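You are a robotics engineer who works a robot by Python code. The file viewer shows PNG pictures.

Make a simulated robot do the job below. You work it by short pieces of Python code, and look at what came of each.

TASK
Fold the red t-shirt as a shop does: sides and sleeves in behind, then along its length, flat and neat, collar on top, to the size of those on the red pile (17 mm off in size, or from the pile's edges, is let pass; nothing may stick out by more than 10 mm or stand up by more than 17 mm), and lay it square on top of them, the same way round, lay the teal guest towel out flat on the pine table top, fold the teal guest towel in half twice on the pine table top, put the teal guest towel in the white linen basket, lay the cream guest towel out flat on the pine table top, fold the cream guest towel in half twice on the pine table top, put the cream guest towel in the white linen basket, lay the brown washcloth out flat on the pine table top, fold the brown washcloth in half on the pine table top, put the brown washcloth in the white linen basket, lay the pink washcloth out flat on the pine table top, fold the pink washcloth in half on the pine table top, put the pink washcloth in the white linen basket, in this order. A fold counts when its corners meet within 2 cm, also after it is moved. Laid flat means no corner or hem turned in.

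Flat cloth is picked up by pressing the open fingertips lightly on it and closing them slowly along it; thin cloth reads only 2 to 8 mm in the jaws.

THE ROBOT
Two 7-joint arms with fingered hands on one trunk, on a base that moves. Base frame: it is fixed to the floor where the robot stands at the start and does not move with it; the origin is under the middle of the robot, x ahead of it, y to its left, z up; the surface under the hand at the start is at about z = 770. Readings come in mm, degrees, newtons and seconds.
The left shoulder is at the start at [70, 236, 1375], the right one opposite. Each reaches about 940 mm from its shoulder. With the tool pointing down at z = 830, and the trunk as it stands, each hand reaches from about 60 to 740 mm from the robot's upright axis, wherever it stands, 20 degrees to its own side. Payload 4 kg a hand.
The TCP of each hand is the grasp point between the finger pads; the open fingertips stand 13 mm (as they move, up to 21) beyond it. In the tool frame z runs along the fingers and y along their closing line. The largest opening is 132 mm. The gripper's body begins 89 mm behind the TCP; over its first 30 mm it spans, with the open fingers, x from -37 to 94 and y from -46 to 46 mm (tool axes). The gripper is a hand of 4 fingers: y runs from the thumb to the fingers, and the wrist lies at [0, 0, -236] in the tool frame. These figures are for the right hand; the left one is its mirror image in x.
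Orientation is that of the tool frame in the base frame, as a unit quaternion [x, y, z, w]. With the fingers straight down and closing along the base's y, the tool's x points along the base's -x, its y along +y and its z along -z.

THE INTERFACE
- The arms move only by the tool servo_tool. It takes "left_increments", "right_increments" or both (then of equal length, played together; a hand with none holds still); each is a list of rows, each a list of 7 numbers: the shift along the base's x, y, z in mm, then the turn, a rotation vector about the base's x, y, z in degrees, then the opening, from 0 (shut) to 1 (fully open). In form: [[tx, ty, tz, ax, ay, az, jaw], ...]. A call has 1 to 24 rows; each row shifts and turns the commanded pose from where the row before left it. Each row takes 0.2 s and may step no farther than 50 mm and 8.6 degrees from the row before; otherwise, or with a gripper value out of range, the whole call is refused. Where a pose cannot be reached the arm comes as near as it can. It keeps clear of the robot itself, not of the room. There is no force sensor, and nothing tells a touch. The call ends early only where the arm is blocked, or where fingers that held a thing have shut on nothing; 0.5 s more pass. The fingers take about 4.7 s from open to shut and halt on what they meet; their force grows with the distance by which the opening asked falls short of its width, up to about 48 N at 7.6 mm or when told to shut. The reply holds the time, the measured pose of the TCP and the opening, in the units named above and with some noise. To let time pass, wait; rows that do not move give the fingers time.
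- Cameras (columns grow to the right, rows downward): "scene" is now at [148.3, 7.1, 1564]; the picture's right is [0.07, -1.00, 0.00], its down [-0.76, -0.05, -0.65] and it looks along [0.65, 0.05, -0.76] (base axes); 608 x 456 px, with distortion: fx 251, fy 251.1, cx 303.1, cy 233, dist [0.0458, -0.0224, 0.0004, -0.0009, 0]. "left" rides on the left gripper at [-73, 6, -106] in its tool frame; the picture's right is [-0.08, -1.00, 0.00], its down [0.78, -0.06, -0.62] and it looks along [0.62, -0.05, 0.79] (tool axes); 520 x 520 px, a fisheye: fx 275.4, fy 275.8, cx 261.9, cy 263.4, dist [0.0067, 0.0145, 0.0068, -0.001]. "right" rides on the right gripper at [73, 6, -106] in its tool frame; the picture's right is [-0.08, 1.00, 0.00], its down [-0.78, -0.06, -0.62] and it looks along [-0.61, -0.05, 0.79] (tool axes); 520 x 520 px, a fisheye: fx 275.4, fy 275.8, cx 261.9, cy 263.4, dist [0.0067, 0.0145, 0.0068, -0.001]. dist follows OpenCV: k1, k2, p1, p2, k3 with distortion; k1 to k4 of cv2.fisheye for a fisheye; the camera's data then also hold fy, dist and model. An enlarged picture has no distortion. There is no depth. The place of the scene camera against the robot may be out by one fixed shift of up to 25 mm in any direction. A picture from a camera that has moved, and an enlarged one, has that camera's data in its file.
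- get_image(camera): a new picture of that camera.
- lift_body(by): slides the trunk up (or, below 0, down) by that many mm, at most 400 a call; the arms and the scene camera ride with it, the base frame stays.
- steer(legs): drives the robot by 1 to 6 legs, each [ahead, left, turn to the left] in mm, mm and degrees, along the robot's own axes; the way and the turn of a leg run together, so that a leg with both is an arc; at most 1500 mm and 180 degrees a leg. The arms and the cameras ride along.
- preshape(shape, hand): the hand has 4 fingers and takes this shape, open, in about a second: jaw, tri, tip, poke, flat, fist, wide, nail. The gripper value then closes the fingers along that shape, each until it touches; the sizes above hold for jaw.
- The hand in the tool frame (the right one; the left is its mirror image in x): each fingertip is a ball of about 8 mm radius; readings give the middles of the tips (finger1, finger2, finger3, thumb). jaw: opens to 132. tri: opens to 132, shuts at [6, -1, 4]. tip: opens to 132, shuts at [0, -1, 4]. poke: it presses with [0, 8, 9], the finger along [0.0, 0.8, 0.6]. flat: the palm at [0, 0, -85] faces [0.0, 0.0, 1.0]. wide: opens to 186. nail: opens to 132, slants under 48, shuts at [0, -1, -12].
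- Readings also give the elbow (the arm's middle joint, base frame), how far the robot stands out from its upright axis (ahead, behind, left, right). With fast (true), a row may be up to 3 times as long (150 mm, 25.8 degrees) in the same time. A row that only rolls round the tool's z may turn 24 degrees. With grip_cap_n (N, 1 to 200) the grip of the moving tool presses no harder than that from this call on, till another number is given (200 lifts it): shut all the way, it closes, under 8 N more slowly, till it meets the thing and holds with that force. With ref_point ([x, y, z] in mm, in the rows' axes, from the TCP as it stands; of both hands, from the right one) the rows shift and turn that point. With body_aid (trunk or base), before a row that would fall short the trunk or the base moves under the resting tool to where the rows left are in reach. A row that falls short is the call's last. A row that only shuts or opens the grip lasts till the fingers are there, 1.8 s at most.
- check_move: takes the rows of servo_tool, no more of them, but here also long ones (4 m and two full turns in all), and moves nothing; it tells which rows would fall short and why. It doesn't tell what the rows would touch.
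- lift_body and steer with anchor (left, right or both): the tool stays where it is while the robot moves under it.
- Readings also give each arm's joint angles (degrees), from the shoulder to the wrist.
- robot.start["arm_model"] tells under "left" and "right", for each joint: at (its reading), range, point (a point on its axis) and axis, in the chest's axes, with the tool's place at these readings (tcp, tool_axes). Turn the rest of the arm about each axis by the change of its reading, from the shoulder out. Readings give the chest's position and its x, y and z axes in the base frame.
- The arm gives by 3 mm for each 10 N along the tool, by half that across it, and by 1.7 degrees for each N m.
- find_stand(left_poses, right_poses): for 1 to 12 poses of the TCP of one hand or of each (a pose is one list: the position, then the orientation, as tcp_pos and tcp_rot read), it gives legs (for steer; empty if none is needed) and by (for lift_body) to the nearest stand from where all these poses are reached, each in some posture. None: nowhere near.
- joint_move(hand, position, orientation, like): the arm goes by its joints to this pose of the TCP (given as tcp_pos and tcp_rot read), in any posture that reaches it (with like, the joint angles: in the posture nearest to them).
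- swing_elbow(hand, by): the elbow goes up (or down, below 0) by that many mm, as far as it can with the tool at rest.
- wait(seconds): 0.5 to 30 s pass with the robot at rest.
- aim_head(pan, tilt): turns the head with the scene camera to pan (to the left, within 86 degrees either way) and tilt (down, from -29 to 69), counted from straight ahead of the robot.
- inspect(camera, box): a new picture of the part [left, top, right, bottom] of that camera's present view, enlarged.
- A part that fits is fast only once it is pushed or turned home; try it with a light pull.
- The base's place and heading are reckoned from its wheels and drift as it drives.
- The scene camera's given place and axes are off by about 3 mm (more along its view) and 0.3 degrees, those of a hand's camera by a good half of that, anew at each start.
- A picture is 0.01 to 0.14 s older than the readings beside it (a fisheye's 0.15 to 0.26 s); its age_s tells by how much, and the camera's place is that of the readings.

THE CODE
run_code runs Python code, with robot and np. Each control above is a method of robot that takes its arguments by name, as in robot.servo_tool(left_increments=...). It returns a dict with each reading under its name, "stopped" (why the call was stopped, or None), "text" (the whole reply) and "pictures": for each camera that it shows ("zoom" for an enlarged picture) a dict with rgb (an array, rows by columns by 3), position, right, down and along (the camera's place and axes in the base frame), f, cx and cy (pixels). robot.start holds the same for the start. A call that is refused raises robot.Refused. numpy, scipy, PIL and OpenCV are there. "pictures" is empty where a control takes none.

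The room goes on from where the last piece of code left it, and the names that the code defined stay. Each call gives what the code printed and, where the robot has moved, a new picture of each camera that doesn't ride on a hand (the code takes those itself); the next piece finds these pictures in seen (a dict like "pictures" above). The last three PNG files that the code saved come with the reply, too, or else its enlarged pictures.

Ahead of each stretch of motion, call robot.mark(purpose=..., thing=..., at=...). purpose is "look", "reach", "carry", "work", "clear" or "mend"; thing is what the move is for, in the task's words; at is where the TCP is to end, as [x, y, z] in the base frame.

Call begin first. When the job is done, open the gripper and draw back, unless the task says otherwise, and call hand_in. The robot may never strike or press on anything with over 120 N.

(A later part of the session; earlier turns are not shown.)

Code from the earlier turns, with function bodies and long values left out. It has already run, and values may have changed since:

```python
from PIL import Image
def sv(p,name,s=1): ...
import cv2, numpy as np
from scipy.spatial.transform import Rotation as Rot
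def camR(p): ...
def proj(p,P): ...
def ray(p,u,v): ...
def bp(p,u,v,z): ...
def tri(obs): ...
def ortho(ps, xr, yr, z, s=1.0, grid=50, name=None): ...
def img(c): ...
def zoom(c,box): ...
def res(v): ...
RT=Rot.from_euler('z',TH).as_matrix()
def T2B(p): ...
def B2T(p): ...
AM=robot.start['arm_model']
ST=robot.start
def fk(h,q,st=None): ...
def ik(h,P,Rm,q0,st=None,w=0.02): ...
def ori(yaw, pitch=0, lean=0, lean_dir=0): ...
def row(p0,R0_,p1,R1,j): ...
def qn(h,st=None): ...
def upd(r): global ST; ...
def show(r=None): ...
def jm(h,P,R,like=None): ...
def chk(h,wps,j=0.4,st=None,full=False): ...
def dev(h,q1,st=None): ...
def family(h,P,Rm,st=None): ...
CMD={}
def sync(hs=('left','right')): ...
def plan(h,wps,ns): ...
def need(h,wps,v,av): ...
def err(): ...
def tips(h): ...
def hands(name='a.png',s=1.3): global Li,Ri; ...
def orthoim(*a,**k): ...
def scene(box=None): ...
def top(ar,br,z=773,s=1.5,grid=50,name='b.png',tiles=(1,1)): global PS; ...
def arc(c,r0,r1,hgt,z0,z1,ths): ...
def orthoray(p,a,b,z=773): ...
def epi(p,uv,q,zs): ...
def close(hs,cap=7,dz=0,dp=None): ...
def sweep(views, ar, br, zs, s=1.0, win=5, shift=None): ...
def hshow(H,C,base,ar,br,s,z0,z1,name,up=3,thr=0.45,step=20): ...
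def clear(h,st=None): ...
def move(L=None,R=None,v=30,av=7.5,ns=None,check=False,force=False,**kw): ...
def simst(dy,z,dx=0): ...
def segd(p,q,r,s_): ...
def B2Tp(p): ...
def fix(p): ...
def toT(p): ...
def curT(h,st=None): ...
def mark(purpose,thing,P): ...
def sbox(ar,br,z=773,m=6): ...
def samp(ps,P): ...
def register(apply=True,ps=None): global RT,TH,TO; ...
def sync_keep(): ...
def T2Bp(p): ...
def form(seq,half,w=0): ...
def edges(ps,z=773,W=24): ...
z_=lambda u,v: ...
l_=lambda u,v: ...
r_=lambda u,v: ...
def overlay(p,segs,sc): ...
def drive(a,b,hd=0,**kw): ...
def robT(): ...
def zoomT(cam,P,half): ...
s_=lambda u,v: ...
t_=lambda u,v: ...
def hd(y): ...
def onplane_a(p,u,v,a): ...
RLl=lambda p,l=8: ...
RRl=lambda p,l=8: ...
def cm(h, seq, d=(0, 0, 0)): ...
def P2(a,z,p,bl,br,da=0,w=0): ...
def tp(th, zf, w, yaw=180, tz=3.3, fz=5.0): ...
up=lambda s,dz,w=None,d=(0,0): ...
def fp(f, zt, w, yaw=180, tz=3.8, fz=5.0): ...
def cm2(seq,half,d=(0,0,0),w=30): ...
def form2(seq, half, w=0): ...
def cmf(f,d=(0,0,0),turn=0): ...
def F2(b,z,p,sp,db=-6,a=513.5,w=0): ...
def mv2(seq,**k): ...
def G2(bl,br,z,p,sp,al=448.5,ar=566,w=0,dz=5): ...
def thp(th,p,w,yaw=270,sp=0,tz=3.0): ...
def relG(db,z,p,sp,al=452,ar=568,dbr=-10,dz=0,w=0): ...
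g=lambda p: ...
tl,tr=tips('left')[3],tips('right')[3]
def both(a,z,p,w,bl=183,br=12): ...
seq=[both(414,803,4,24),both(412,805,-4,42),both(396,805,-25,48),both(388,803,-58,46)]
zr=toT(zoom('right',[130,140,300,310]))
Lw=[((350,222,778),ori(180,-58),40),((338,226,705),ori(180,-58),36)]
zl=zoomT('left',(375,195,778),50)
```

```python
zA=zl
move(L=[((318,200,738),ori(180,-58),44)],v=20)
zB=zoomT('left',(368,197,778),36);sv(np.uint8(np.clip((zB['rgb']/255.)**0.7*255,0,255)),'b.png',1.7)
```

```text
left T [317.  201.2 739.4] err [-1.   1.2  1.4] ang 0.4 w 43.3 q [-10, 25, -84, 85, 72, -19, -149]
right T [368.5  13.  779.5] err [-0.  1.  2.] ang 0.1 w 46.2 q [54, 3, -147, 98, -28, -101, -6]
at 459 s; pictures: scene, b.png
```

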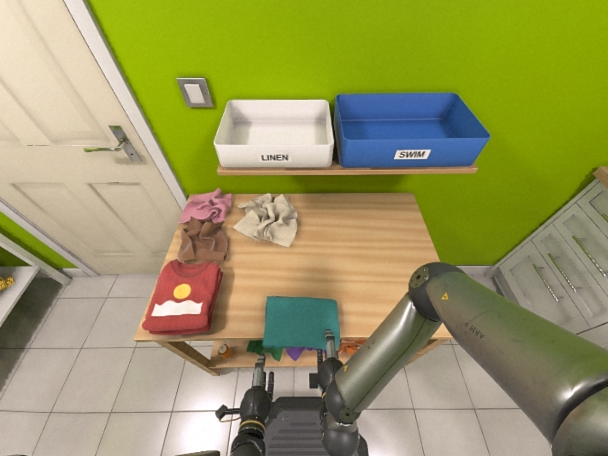

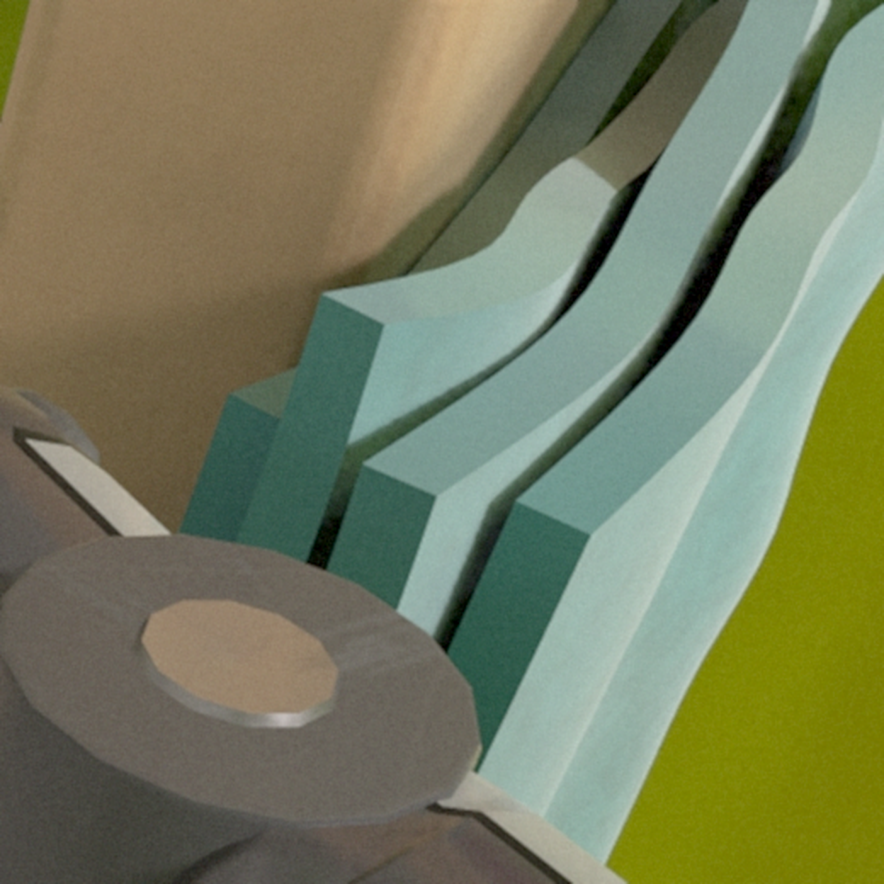

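```python
pts={'L1a':((180,515),(231,394)),'L2a':((279,442),(322,294)),'L2b':((321,572),(366,461)),'L1b':((428,599),(520,501))}
CC={}
for k,(p,q) in pts.items():
    X,res=tri([(zA,p[0]/1.7,p[1]/1.7),(zB,q[0]/1.7,q[1]/1.7)]);CC[k]=X;print(k,X,res)
ks=list(CC)
for i in range(4):
    for j in range(i+1,4): d=CC[ks[i]]-CC[ks[j]];print(ks[i],ks[j],round(np.linalg.norm(d[:2]),1),round(np.linalg.norm(d),1))
```

```text
L1a [380.7 187.2 766.3] [2.9 2.9]
L2a [376.2 197.5 770.2] [2.9 2.9]
L2b [367.8 193.  776.3] [3. 3.]
L1b [374.2 190.4 784. ] [2.9 2.9]
L1a L2a 11.3 11.9
L1a L2b 14.1 17.2
L1a L1b 7.3 19.1
L2a L2b 9.5 11.3
L2a L1b 7.4 15.6
L2b L1b 6.8 10.3
at 459 s; pictures: none, as the robot has not moved
```

```python
mark('reach','teal guest towel',(372,174,785))
Lw=[thp((343,188,806),-58,46,180),thp((385,174,804),-58,40,180),thp((388,174,797),-58,26,180)]
Rw=[thp((388,11,804),-58,46,180),thp((387,9,803),-58,40,180),thp((387,8,797),-58,26,180)]
print(cmf(dict(L=Lw,R=Rw)))
move(L=Lw,R=Rw,v=[18,16,8])
dL=thp((386,174,796),-58,10,180)[0]-CMD['left'][0];dR=thp((385,8,795),-58,10,180)[0]-CMD['right'][0]
close(['left','right'],dp={'left':dL,'right':dR})
hands('a.png')
zl=toT(zoom('left',[200,150,370,320]));zr=toT(zoom('right',[160,150,330,320])); sv(np.hstack([zl['rgb'],zr['rgb']]),'b.png',1.4)
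for d in [(0,0,0),(0,0,80),(35,65,80)]:
  for pp in (-45,-60):
    f=form([((385,91,815),180,-55),((440,91,885),180,pp),((520,100,1000),180,pp),((640,130,1250),180,pp),((760,158,1325),180,pp),((900,158,1320),180,pp),((985,158,1240),180,pp),((915,158,1190),180,pp),((865,158,1152),180,-45)],83)
    print(d,pp,cmf(f,d))
```

```text
ok
left T [372.7 174.6 781.8] err [-1.1  0.6  1.9] ang 0.2 w 29.2 q [-10, 23, -75, 94, 68, -22, -159]
right T [372.4   8.8 781.5] err [-0.4  0.8  1.6] ang 0.2 w 28.1 q [55, 4, -147, 99, -28, -101, -5]
left T [374.9 174.7 787.6] err [-1.1  0.7  1.9] ang 0.3 w 15.5 q [-10, 23, -75, 95, 68, -22, -160]
right T [374.4   9.1 786.3] err [-0.6  1.1  1.6] ang 0.2 w 15.2 q [55, 4, -147, 100, -28, -101, -6]
left w 11.1 [[-22.1, 10.8, 3.5], [0.4, 13.4, 5.4], [23.1, 12.0, 4.3], [-0.1, -12.8, 2.9]]
right w 14.8 [[22.8, 13.9, 4.7], [-0.1, 16.1, 5.3], [-22.9, 12.9, 5.2], [-0.1, -13.6, 1.7]]
(0, 0, 0) -45 left  row 2, 3, 4, 7 (row 2: joint 5, 7 at its end (1 is at the shoulder); short by 1 | right row 7, 8 (row 7: the arm is stretched; short by 74.0 mm and 0.0 degrees; anothe
(0, 0, 0) -60 left  row 3, 4, 5 (row 3: joint 5, 7 at its end (1 is at the shoulder); short by 118. | right row 7 (row 7: the arm is stretched; short by 16.0 mm and 0.0 degrees; another p
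(0, 0, 80) -45 left  row 7 (row 7: joint 7 at its end (1 is at the shoulder); short by 23.0 mm and 0 | right row 7, 8 (row 7: joint 3 at its end (1 is at the shoulder); short by 94.0 mm an
(0, 0, 80) -60 left  row 4 (row 4: joint 5, 7 at its end (1 is at the shoulder); short by 186.0 mm a | right row 7 (row 7: the arm is stretched; short by 24.0 mm and 0.0 degrees; another p
(35, 65, 80) -45 left  row 3, 4, 5 (row 3: joint 5, 7 at its end (1 is at the shoulder); short by 79.0 | right row 7 (row 7: joint 3 at its end (1 is at the shoulder); short by 16.0 mm and 0
(35, 65, 80) -60 left  row 3, 4, 5, 6 (row 3: joint 5, 7 at its end (1 is at the shoulder); short by 4
at 464 s; pictures: scene, a.png, b.png
```

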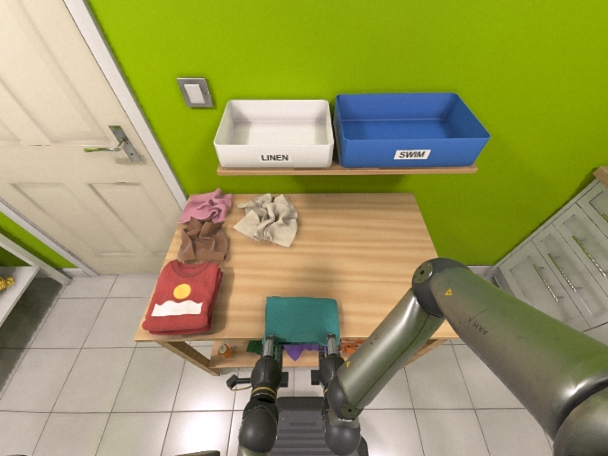

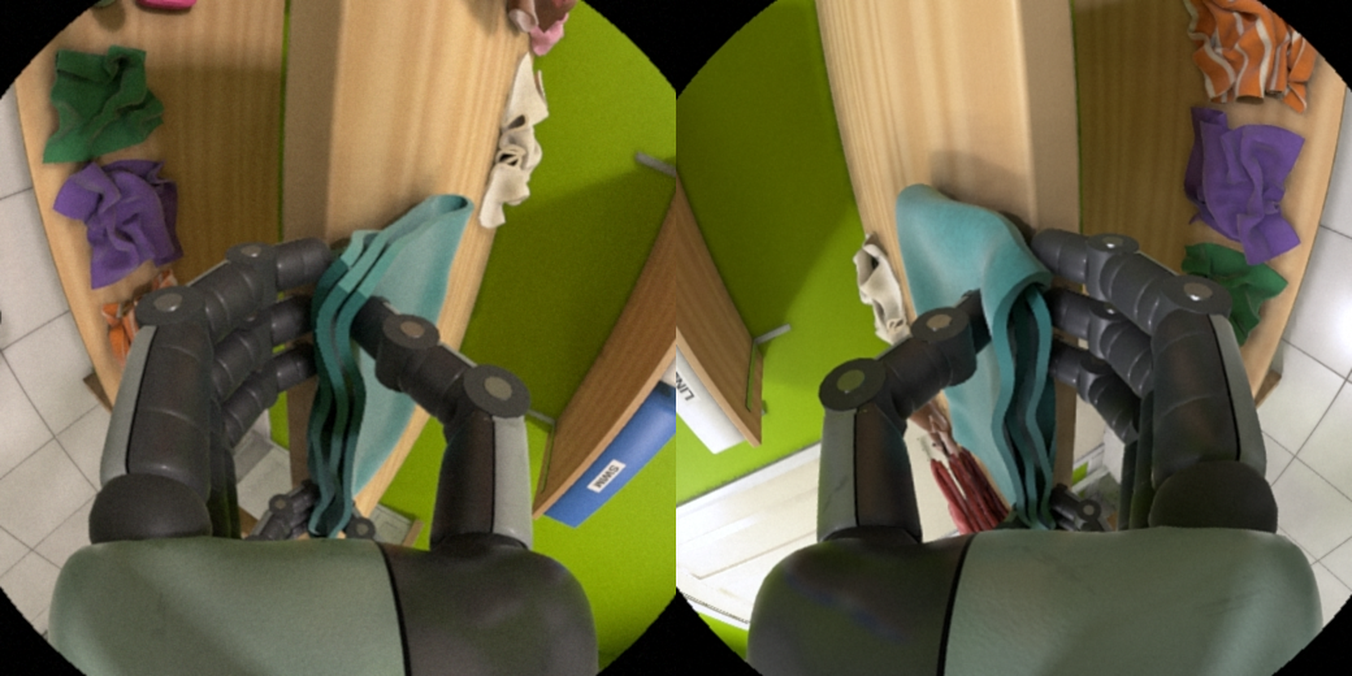

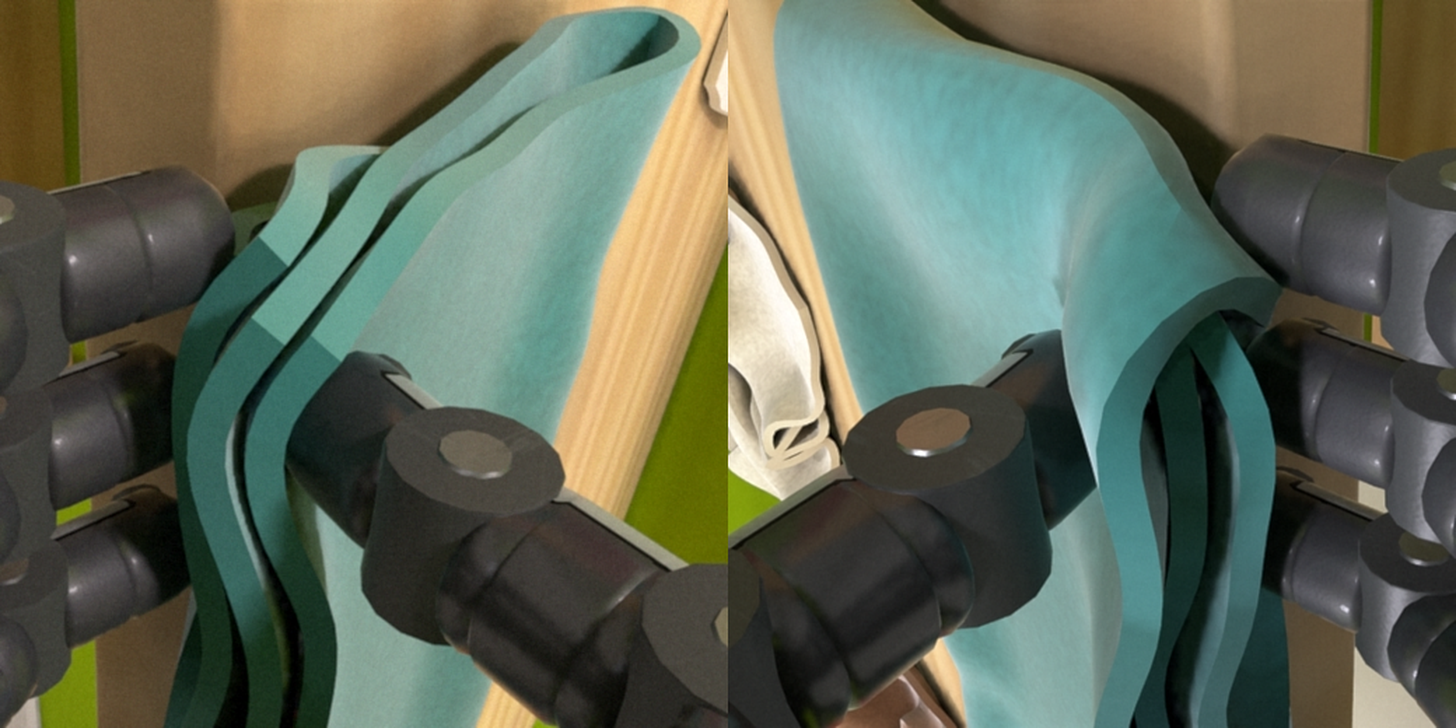

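```python
mark('mend','teal guest towel',(376,174,782))
move(L=[(CMD['left'][0]+[-7,0,0],None,0)],R=[(CMD['right'][0]+[-4,0,2],None,0)],ns=[2])
def fgp(f,p,w,yaw=180,fz=5.0):
    R=ori(yaw,p);return (np.array(f,float)-R@np.array([0,8+w/2,fz]),R,w)
Lw=[thp((381,174,801),-58,30,180),thp((386,174,803),-60,54,180),fgp((375,174,738),-62,56)]
print(cmf(dict(L=Lw)))
move(L=Lw,v=12)
print(tips('left'))
hands('a.png')
zl=toT(zoom('left',[170,140,370,340]));sv(zl,'b.png',1.6)
```

```text
left T [368.8 175.  787.7] err [-0.2  1.   2. ] ang 0.2 w 11.1 q [-11, 23, -75, 95, 69, -22, -160]
right T [370.7   9.1 788.7] err [-0.3  1.1  2. ] ang 0.1 w 14.8 q [54, 5, -145, 100, -32, -102, -4]
ok
left T [386.3 174.5 774.2] err [-1.1  0.5  2.1] ang 0.4 w 54.4 q [-9, 21, -75, 88, 67, -17, -156]
right T [370.8   8.9 788.7] err [-0.2  0.9  2. ] ang 0.2 w 14.8 q [54, 5, -145, 100, -32, -102, -4]
[[374.  197.5 739. ]
 [374.2 174.  740.9]
 [374.3 151.6 740.7]
 [407.6 174.3 804.9]]
at 470 s; pictures: scene, a.png, b.png
```

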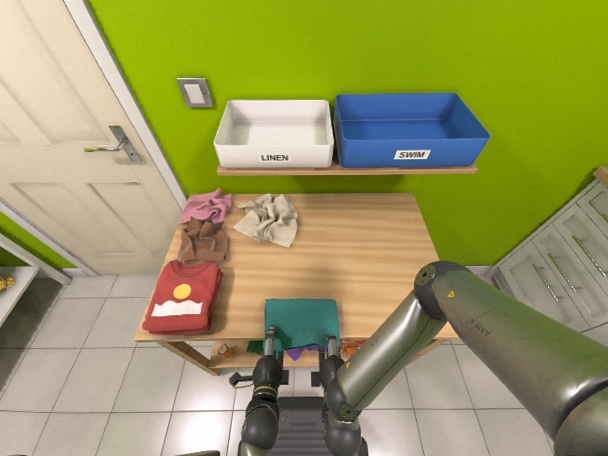

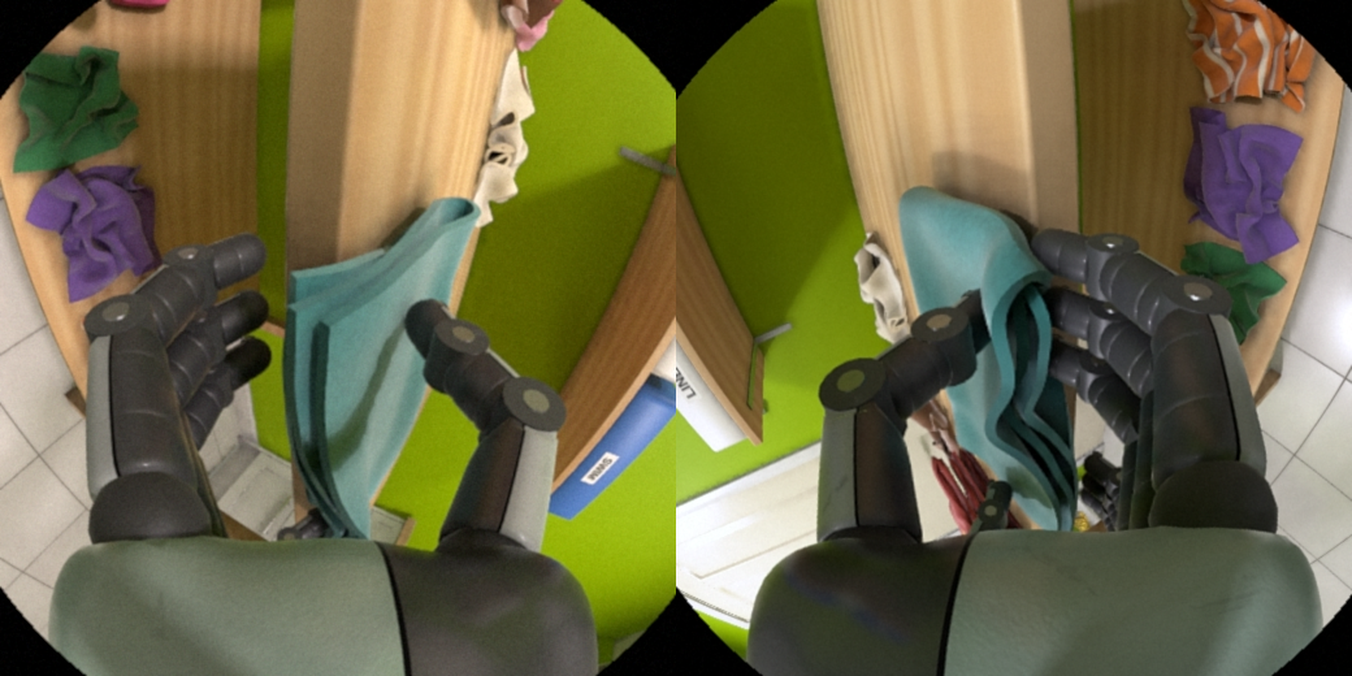

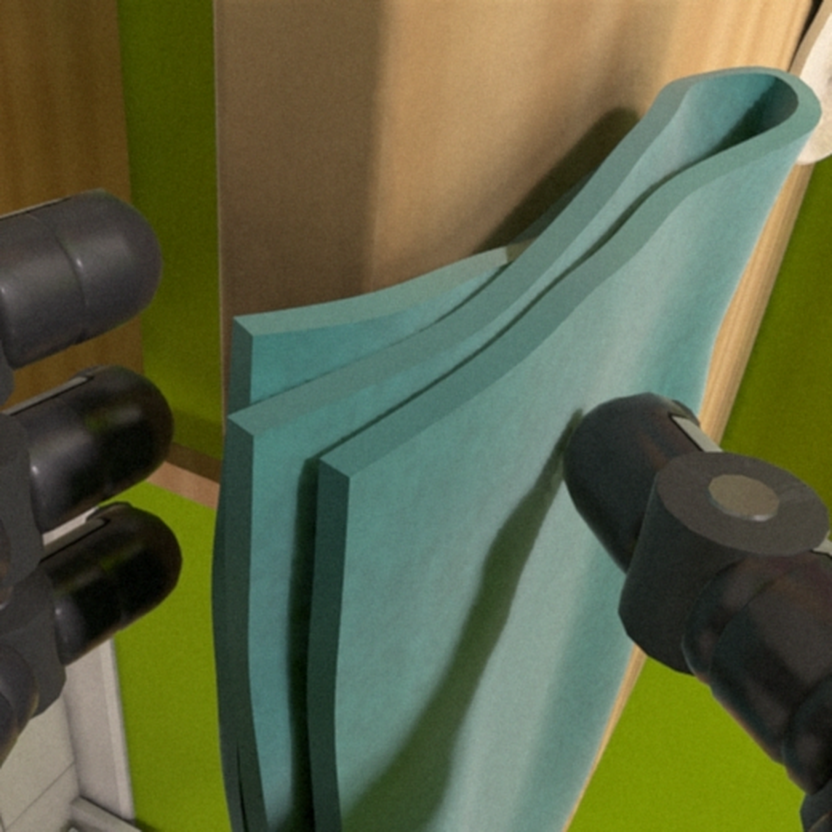

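```python
import inspect as _i
names=['ori','move','form','form2','mv2','G2','both','tp','fp','thp','fgp','up','close','cmf','cm','drive','robT','mark','upd','sync','sync_keep','curT','tips','err','show','clear','register','hands','scene','sbox','top','orthoim','zoom','zoomT','toT','sv','proj','bp','ray','tri','orthoray','hd']
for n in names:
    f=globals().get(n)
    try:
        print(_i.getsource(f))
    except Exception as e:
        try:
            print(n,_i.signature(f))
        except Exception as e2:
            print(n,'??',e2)
show()
hands('h')
```

```text
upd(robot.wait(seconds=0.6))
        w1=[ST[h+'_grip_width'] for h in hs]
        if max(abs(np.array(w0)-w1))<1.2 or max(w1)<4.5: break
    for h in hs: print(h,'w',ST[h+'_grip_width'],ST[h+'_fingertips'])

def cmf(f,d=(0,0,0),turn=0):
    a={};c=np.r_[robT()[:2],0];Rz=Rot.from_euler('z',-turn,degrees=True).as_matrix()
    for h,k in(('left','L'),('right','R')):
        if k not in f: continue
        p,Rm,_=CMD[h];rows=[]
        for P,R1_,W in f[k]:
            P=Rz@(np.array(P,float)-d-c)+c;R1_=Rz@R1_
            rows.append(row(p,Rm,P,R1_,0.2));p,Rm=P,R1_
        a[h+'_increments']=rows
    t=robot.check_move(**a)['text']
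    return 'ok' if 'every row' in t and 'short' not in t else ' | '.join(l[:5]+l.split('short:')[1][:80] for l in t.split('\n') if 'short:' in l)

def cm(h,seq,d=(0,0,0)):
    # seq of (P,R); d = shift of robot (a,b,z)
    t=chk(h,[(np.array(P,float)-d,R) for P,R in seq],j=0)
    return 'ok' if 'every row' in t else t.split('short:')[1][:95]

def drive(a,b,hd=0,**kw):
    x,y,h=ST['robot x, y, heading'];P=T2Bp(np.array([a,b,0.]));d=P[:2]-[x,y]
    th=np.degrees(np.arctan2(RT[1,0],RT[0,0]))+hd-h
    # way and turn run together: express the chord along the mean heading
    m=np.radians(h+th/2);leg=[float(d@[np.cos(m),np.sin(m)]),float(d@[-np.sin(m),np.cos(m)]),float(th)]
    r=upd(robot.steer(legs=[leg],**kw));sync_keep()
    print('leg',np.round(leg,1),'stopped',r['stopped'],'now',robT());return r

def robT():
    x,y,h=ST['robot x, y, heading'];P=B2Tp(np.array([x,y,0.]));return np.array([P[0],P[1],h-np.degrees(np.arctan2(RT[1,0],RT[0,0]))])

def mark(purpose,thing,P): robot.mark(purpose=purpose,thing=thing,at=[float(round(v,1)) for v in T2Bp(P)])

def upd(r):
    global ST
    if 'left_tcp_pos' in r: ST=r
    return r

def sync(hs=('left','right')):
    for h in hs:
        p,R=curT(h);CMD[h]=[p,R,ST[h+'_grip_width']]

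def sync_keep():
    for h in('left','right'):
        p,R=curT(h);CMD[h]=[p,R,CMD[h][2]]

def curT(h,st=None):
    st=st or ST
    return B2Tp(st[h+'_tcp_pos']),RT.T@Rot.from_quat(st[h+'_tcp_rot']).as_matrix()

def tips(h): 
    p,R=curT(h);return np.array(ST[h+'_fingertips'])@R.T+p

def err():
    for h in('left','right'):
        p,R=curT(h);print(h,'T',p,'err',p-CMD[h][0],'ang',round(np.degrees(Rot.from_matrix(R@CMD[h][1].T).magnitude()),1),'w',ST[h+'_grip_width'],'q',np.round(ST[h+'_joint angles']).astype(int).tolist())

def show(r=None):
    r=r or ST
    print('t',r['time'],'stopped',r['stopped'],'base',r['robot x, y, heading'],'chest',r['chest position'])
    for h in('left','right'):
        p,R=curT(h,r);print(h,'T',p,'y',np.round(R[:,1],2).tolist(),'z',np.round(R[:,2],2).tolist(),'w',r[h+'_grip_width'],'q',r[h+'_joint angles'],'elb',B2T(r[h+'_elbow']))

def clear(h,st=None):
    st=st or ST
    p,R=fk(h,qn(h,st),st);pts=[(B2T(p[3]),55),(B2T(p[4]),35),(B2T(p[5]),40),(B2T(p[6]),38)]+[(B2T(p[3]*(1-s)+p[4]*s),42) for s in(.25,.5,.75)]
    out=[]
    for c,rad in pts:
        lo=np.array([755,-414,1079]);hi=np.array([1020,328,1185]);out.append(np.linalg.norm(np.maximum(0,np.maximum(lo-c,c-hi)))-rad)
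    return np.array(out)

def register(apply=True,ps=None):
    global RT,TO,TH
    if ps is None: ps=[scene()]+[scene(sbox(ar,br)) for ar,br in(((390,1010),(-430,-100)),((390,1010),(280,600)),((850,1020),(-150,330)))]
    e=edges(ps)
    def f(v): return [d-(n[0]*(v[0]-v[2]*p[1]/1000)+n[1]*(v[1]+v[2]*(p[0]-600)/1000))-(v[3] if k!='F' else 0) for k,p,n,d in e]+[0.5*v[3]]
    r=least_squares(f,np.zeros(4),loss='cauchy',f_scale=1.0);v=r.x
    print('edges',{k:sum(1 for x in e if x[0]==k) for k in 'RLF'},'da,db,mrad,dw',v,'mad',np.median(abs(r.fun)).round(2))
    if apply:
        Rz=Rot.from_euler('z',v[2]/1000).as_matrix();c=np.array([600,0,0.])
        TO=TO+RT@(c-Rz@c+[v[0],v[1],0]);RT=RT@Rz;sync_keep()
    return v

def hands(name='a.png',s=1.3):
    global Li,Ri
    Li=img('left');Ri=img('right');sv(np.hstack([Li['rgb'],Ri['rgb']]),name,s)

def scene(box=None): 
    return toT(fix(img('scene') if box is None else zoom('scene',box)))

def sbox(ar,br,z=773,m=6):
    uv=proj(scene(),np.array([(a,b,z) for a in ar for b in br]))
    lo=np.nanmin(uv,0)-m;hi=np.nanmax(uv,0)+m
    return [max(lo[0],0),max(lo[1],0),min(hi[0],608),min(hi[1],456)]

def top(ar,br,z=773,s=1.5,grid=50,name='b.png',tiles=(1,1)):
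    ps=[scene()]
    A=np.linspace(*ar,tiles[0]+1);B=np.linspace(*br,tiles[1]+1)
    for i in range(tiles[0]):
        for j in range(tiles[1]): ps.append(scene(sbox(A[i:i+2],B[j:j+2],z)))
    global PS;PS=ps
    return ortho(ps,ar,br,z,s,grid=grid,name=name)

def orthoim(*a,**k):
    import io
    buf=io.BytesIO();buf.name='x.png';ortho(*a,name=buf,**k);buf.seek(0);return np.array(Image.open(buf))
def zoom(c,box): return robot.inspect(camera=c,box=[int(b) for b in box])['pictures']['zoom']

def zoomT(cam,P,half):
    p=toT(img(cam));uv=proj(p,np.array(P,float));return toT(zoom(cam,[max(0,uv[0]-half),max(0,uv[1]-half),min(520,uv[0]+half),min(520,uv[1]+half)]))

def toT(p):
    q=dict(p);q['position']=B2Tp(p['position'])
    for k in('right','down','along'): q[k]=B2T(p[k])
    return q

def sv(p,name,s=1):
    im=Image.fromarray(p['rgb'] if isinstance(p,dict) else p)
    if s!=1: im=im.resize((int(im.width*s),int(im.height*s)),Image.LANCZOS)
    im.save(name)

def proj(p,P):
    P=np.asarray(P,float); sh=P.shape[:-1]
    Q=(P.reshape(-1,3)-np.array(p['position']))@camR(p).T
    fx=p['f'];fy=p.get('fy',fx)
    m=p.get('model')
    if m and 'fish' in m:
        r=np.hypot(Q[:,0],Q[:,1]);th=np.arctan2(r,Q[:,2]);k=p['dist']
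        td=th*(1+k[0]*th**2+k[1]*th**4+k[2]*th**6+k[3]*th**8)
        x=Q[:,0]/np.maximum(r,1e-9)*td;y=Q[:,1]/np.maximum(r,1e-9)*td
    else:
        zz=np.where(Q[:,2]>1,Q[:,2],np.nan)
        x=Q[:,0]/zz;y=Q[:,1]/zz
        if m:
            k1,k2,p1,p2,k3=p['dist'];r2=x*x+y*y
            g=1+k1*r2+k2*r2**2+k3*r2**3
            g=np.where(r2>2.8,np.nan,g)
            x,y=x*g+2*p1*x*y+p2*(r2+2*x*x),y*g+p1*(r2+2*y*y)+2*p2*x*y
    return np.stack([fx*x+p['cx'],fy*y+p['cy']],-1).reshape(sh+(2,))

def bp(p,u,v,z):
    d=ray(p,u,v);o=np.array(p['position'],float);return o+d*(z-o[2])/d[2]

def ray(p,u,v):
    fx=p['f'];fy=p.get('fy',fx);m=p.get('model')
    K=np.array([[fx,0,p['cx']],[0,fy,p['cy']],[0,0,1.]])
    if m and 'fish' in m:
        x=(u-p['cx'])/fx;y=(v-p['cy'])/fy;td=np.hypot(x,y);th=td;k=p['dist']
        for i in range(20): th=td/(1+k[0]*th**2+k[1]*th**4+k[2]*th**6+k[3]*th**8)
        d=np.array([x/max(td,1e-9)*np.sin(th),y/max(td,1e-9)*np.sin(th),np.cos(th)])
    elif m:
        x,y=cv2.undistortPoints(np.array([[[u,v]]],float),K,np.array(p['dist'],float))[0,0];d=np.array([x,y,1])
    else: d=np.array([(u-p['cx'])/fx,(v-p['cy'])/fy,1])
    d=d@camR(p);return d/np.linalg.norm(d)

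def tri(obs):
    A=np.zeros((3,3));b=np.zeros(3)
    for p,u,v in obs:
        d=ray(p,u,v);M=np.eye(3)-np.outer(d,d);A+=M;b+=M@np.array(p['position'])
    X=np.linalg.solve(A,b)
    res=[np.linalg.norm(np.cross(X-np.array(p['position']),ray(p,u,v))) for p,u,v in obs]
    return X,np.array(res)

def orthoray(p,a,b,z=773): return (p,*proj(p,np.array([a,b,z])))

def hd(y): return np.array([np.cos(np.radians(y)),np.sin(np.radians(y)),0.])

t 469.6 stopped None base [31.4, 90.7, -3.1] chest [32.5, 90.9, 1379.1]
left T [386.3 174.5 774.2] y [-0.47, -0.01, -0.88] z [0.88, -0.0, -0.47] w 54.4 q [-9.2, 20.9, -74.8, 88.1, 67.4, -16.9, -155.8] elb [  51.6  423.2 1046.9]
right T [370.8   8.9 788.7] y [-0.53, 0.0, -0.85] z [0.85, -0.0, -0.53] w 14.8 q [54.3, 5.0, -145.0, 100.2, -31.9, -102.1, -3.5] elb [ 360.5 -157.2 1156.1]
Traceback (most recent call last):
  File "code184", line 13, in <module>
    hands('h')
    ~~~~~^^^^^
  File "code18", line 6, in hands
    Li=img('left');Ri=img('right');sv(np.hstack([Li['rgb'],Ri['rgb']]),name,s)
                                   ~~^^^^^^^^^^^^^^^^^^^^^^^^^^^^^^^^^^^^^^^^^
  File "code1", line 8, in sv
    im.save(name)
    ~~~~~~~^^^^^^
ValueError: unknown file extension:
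at 470 s; pictures: none, as the robot has not moved
```

```python
hands('a.png')
sv(scene(),'c.png',1.6)
```

```text
at 470 s; pictures: a.png, c.png
```

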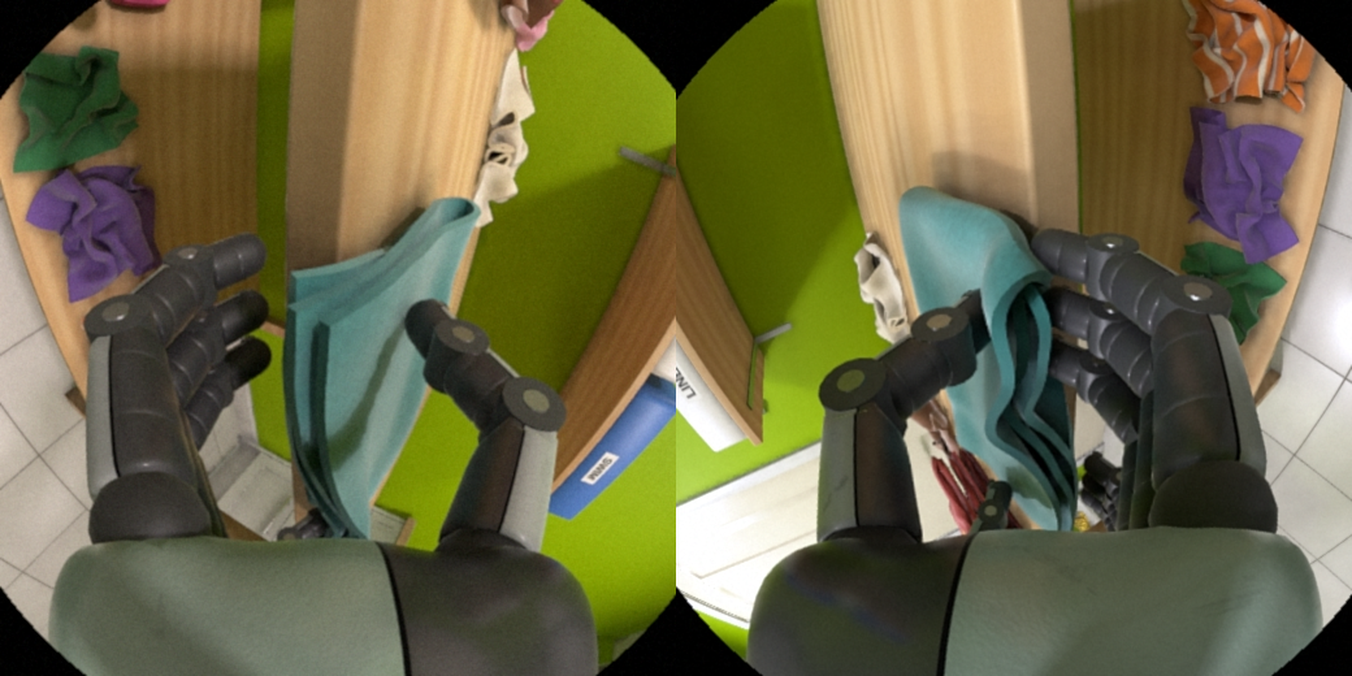

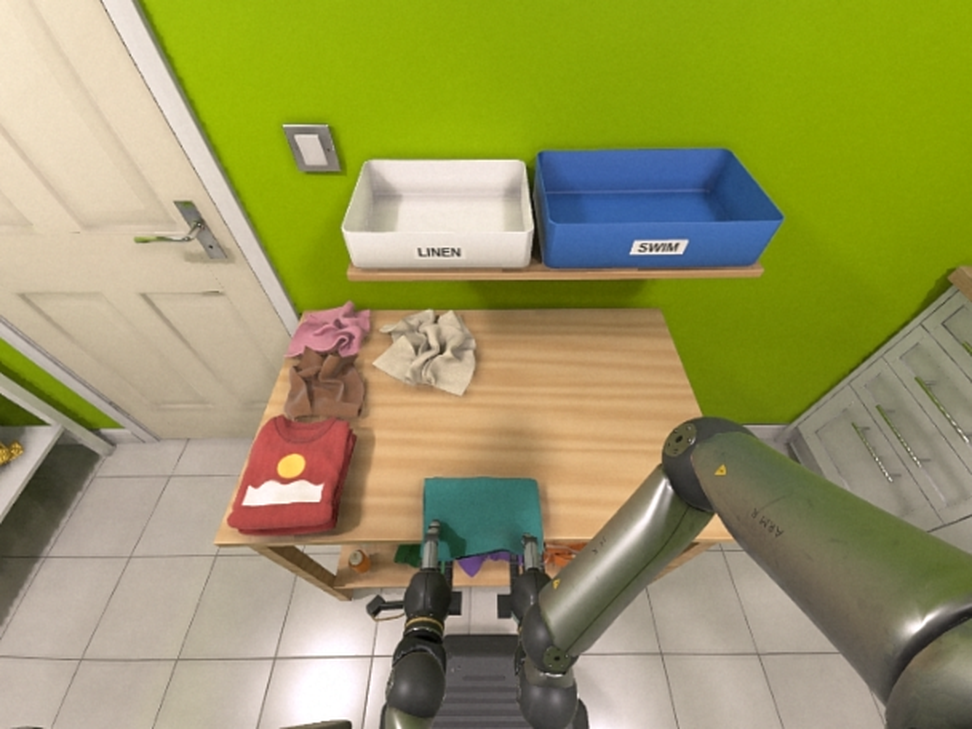

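```python
z=toT(zoom('left',[150,130,390,370]))
from PIL import ImageDraw
im=Image.fromarray(z['rgb']).convert('RGB');S=900/im.width;im=im.resize((900,int(im.height*S)),Image.LANCZOS);d=ImageDraw.Draw(im)
def dot(P,c,r=4,t=None):
    u,v=proj(z,np.array(P,float))*S;d.ellipse([u-r,v-r,u+r,v+r],outline=c)
    if t: d.text((u+5,v),t,fill=c)
for P in tips('left'): dot(P,'yellow')
for a in range(350,400,10):
    for zz in range(740,800,10): dot((a,202,zz),'red',2,f'{a},{zz}' if (a%20==10 and zz%20==0) else None)
im.save('a.png')
print(tips('left'),tips('right'),z['position'])
z2=toT(zoom('right',[150,130,390,370]));sv(z2,'b.png',900/z2['rgb'].shape[1])
```

```text
[[374.  197.5 739. ]
 [374.2 174.  740.9]
 [374.3 151.6 740.7]
 [407.6 174.3 804.9]] [[367.3 -13.8 774.4]
 [366.7   9.1 772.2]
 [368.5  32.6 775.8]
 [379.5   9.  799.3]] [290.2 247.9 818.9]
at 470 s; pictures: a.png, b.png
```

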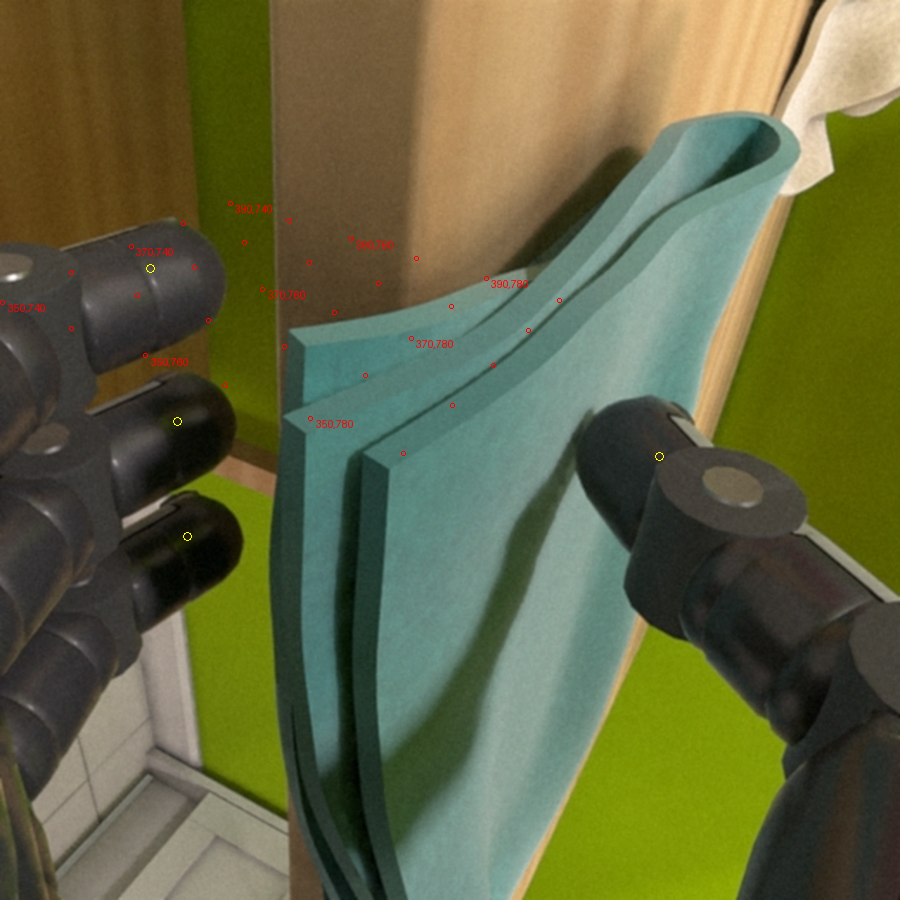

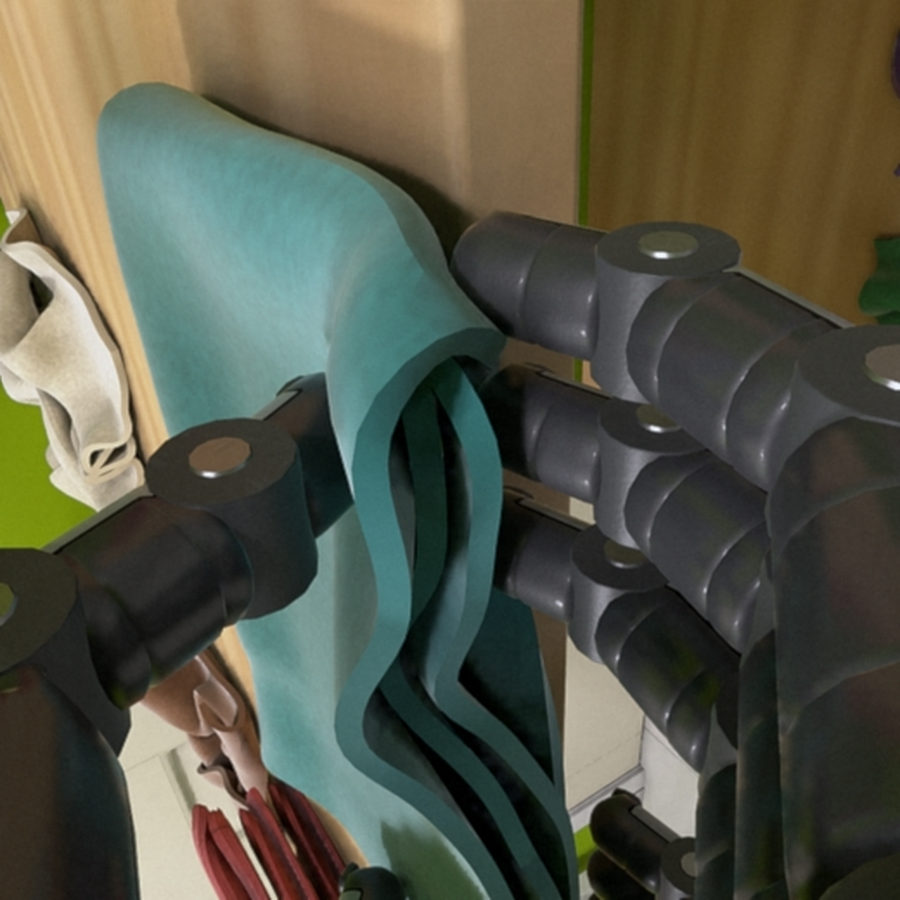

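```python
def ann(z,name,pts=(),W=900,gain=1.0):
    rgb=z['rgb']
    if gain!=1: rgb=(255*(rgb/255.)**(1/gain)).astype(np.uint8)
    im=Image.fromarray(rgb).convert('RGB');S=W/im.width;im=im.resize((W,int(im.height*S)),Image.LANCZOS);d=ImageDraw.Draw(im)
    for P,c,t in pts:
        u,v=proj(z,np.array(P,float))*S
        if not np.isfinite(u): continue
        d.ellipse([u-3,v-3,u+3,v+3],outline=c)
        if t: d.text((u+5,v),t,fill=c)
    im.save(name);return S
z2=toT(zoom('right',[240,260,380,420]))
pts=[(P,'yellow',None) for P in tips('left')]+[((a,170,zz),'red',f'{a},{zz}' if a in(350,390) else None) for a in(350,370,390) for zz in(740,760,780)]
ann(z2,'b.png',pts,800,1.6)
print(z2['position'])
z=toT(zoom('left',[190,280,310,420]));ann(z,'a.png',[],800,1.6)
```

```text
[277.2 -65.  840.2]
at 470 s; pictures: b.png, a.png
```

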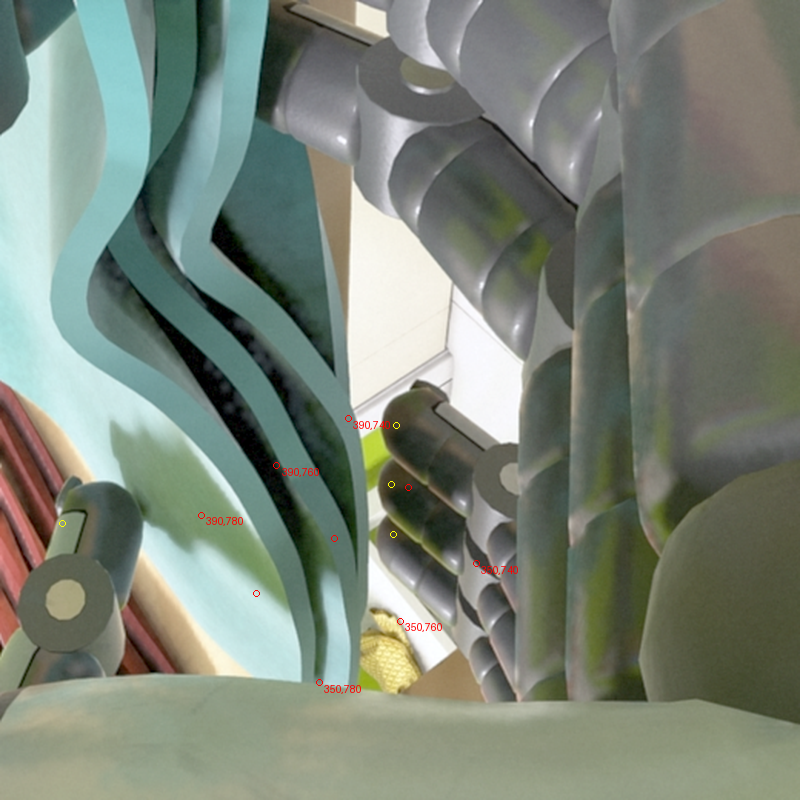

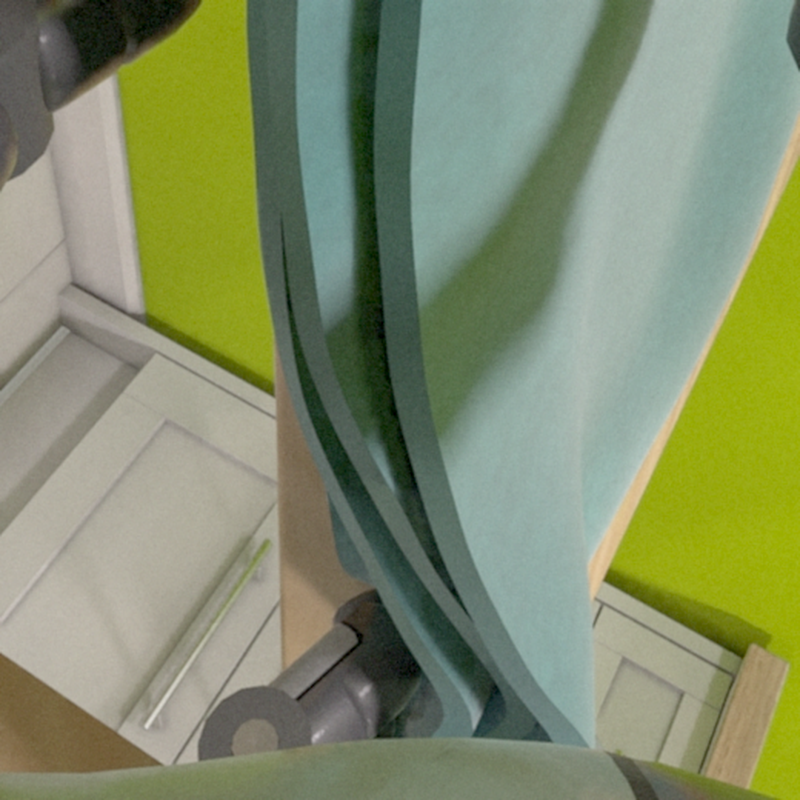

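```python
am=robot.start['arm_model']['left']
print([ (j['range']) for j in (am['joints'] if 'joints' in am else [])] or am)
print(CMD['left'][0],CMD['right'][0])
def path(p1,p2,p3,a3=950):
    seq=[((385,860),p1),((420,960),p1),((480,1120),p2),((600,1280),p2),((760,1330),p3),((a3-60,1320),p3)]
    return dict(L=[(np.array([a,174,z]),ori(180,p),0) for (a,z),p in seq],R=[(np.array([a,9,z]),ori(180,p),0) for (a,z),p in seq])
for ps in[(-55,-55,-55),(-40,-40,-50),(-25,-25,-45),(-70,-70,-60)]:
    print(ps,cmf(path(*ps)))
```

```text
{'at': [-8.43, 146.09, 54.35, 117.65, -81.12, 63.59, -112.62], 'range': [[-66.0, 170.0], [-23.0, 147.0], [-147.0, 147.0], [2.0, 144.0], [-84.0, 84.0], [-115.0, 115.0], [-172.0, 172.0]], 'point': [[66.2, 161.8, 0.5], [66.2, 235.0, 0.5], [78.6, 293.1, 86.2], [127.8, 407.5, 297.4], [284.2, 173.3, 309.2], [349.2, 200.4, 274.5], [349.6, 200.0, 219.5]], 'axis': [[0.0, -1.0, -0.0004], [0.9896, 0.0001, -0.1438], [-0.1193, -0.5576, -0.8215], [0.7574, 0.4839, -0.4384], [-0.4036, -0.1809, -0.8969], [-0.3903, 0.9207, -0.0101], [-0.0066, 0.0081, 0.9999]], 'slides': [False, False, False, False, False, False, False], 'tcp': [350.7, 198.5, 38.1], 'tool_axes': [[-1.0, -0.0062, -0.0065], [-0.0062, 0.9999, -0.0082], [0.0066, -0.0081, -0.9999]]}
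[387.5 174.  772.1] [371.    8.  786.7]
(-55, -55, -55) left  row 2, 3, 4, 5, 6 (row 2: joint 5, 7 at its end (1 is at the shoulder); short b
(-40, -40, -50) left  row 1, 2, 3, 4, 5, 6 (row 1: joint 5, 7 at its end (1 is at the shoulder); shor | right row 4, 5 (row 4: joint 6 at its end (1 is at the shoulder); short by 172.0 mm a
(-25, -25, -45) left  row 3, 4, 5, 6 (row 3: joint 6 at its end (1 is at the shoulder); short by 79.0 | right row 3, 4, 5, 6 (row 3: joint 6 at its end (1 is at the shoulder); short by 73.0
(-70, -70, -60) left  row 2, 3, 4, 5, 6 (row 2: joint 5, 7 at its end (1 is at the shoulder); short b | right row 2, 3 (row 2: joint 3, 6 at its end (1 is at the shoulder); short by 107.0 m
at 470 s; pictures: scene
```

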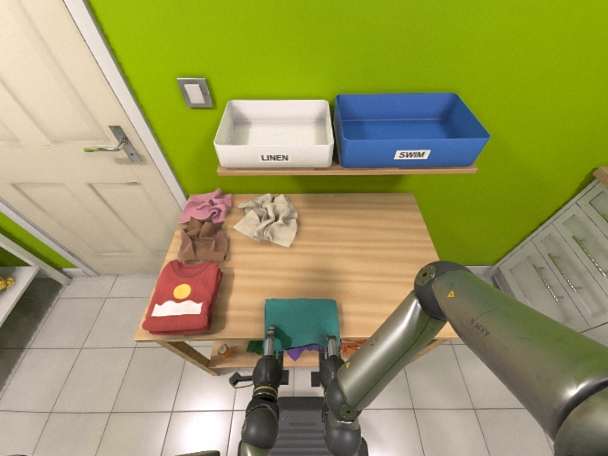

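```python
def fkc(h,q):
    m=AM[h];pts=[np.array(p,float) for p in m['point']]+[np.array(m['tcp'],float)]
    R=np.eye(3);t=np.zeros(3);out=[];axs=[]
    for i in range(7):
        a=np.array(m['axis'][i],float);a/=np.linalg.norm(a)
        out.append(R@pts[i]+t);axs.append(R@a)
        th=np.radians(q[i]-m['at'][i]);K=np.array([[0,-a[2],a[1]],[a[2],0,-a[0]],[-a[1],a[0],0]]);Ri=np.eye(3)+np.sin(th)*K+(1-np.cos(th))*K@K
        t=t+R@(pts[i]-Ri@pts[i]);R=R@Ri
    out.append(R@pts[7]+t)
    return np.array(out),R@np.array(m['tool_axes']).T,np.array(axs)
def toC(P,R,d=(0,0,0)):
    C=np.array(ST['chest axes']).T;c=np.array(ST['chest position'])
    return C.T@(T2Bp(np.array(P,float)-d)-c),C.T@RT@R
def ik(h,Pc,Rc,q0,it=60,mg=2):
    rg=np.array(AM[h]['range']);lo=rg[:,0]+mg;hi=rg[:,1]-mg;q=np.clip(np.array(q0,float),lo,hi)
    for k in range(it):
        p,R,ax=fkc(h,q);e=np.r_[Pc-p[7],200*Rot.from_matrix(Rc@R.T).as_rotvec()]
        if np.linalg.norm(e)<0.3: break
        J=np.vstack([np.cross(ax,p[7]-p[:7]).T,200*ax.T]);free=np.ones(7,bool)
        for _ in range(4):
            Jf=J*free;dq=np.degrees(Jf.T@np.linalg.solve(Jf@Jf.T+25*np.eye(6),e))
            bad=((q<=lo)&(dq<0))|((q>=hi)&(dq>0))
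            if not (bad&free).any(): break
            free&=~bad
        dq*=min(1,20/max(abs(dq).max(),1e-9));q=np.clip(q+dq,lo,hi)
    return q,np.linalg.norm(e),p
def sols(h,P,R,d=(0,0,0),n=40,seed=0):
    Pc,Rc=toC(P,R,np.array(d,float));rg=np.array(AM[h]['range']);rs=np.random.RandomState(seed);out=[]
    for i in range(n):
        q,e,p=ik(h,Pc,Rc,rs.uniform(rg[:,0],rg[:,1]))
        if e<1: out.append(np.r_[q,p[3]])
    out.sort(key=lambda r:r[-1]);return np.array(out)
np.set_printoptions(linewidth=200,suppress=True)
print(ST['chest axes'],fkc('left',qn('left'))[0][[3,7]],toC(*curT('left'))[0])
for P,p in[((386,174,774),-62),((420,174,960),-55),((480,174,1120),-55),((600,174,1280),-55),((760,174,1330),-55)]:
    s=sols('left',P,ori(180,p));print(P,p,len(s));print(np.round(s[::max(1,len(s)//7)]).astype(int))
```

```text
[[0.9983, -0.0581, -0.0017], [0.0581, 0.9983, -0.0002], [0.0017, 0.0001, 1.0]] [[  21.6  330.8 -332. ]
 [ 357.9   85.2 -603.2]] [ 359.8   85.5 -604.3]
(386, 174, 774) -62 19
[[  -3   22  -84   86   73  -22 -152   54  335 -333]
 [   2   22  -92   85   78  -27 -149   78  337 -333]
 [   5   22  -97   84   80  -30 -148   94  336 -332]
 [ -22   14  -53   91   52   -6 -166  -46  297 -324]
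 [ -24   13  -50   91   50   -5 -168  -55  290 -322]
 [ -26   12  -48   91   47   -3 -169  -63  283 -320]
 [ -39   -9  -18   95   16    7  170 -125  172 -284]
 [ -40  -14  -12   95   10    7  165 -128  147 -276]
 [ -42  -21   -4   95   -1    8  159 -125  109 -263]
 [  51    3 -145   92  -41 -103    7  322  235 -236]]
(420, 174, 960) -55 8
[[ -11   19  -66  128   79  -37  160   14  323 -333]
 [ -13   18  -64  129   77  -37  159    3  318 -333]
 [ -33    3  -43  130   52  -30  153 -101  233 -306]
 [ -38   -4  -36  131   43  -29  150 -127  192 -287]
 [  28   31  -77  128  -82 -111  -20  218  386 -274]
 [  43   33  -96  130  -62 -107  -25  276  397 -227]
 [  76   20 -139  131   -1 -103  -43  384  336 -103]
 [  77   18 -141  131    3 -103  -45  389  326  -96]]
(480, 174, 1120) -55 0
[]
(600, 174, 1280) -55 11
[[  31   -7  -17  131  -36 -113 -134  269  183 -279]
 [  31   -7  -17  131  -35 -113 -134  269  185 -279]
 [  31   -5  -18  131  -32 -113 -135  272  194 -278]
 [  33    0  -23  131  -23 -112 -137  280  224 -275]
 [ 126   23 -107  128  -82  -28   16  338  344  190]
 [ 127   23 -107  128  -81  -28   16  337  343  192]
 [ 127   23 -108  128  -81  -28   16  337  343  193]
 [ 127   23 -108  128  -80  -28   16  335  342  195]
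 [ 128   23 -109  128  -79  -28   16  333  341  199]
 [ 131   21 -112  129  -76  -27   17  325  335  213]
 [ 134   20 -115  129  -73  -26   17  317  329  224]]
(760, 174, 1330) -55 16
[[  52    1  -22  100   -6  -97 -152  358  227 -190]
 [  52   -4  -13   98  -35  -98 -132  359  206 -187]
 [  59    6  -40   96   51  -99  169  377  251 -157]
 [  60    6  -42   95   57  -99  165  380  252 -151]
 [ 101   24  -77   90  -82  -40  -31  389  349   69]
 [ 105   25  -83   91  -78  -36  -29  383  351   89]
 [ 105   25  -84   91  -78  -36  -29  383  351   90]
 [ 120   23 -106   94  -65  -24  -21  357  341  162]]
at 470 s; pictures: none, as the robot has not moved
```

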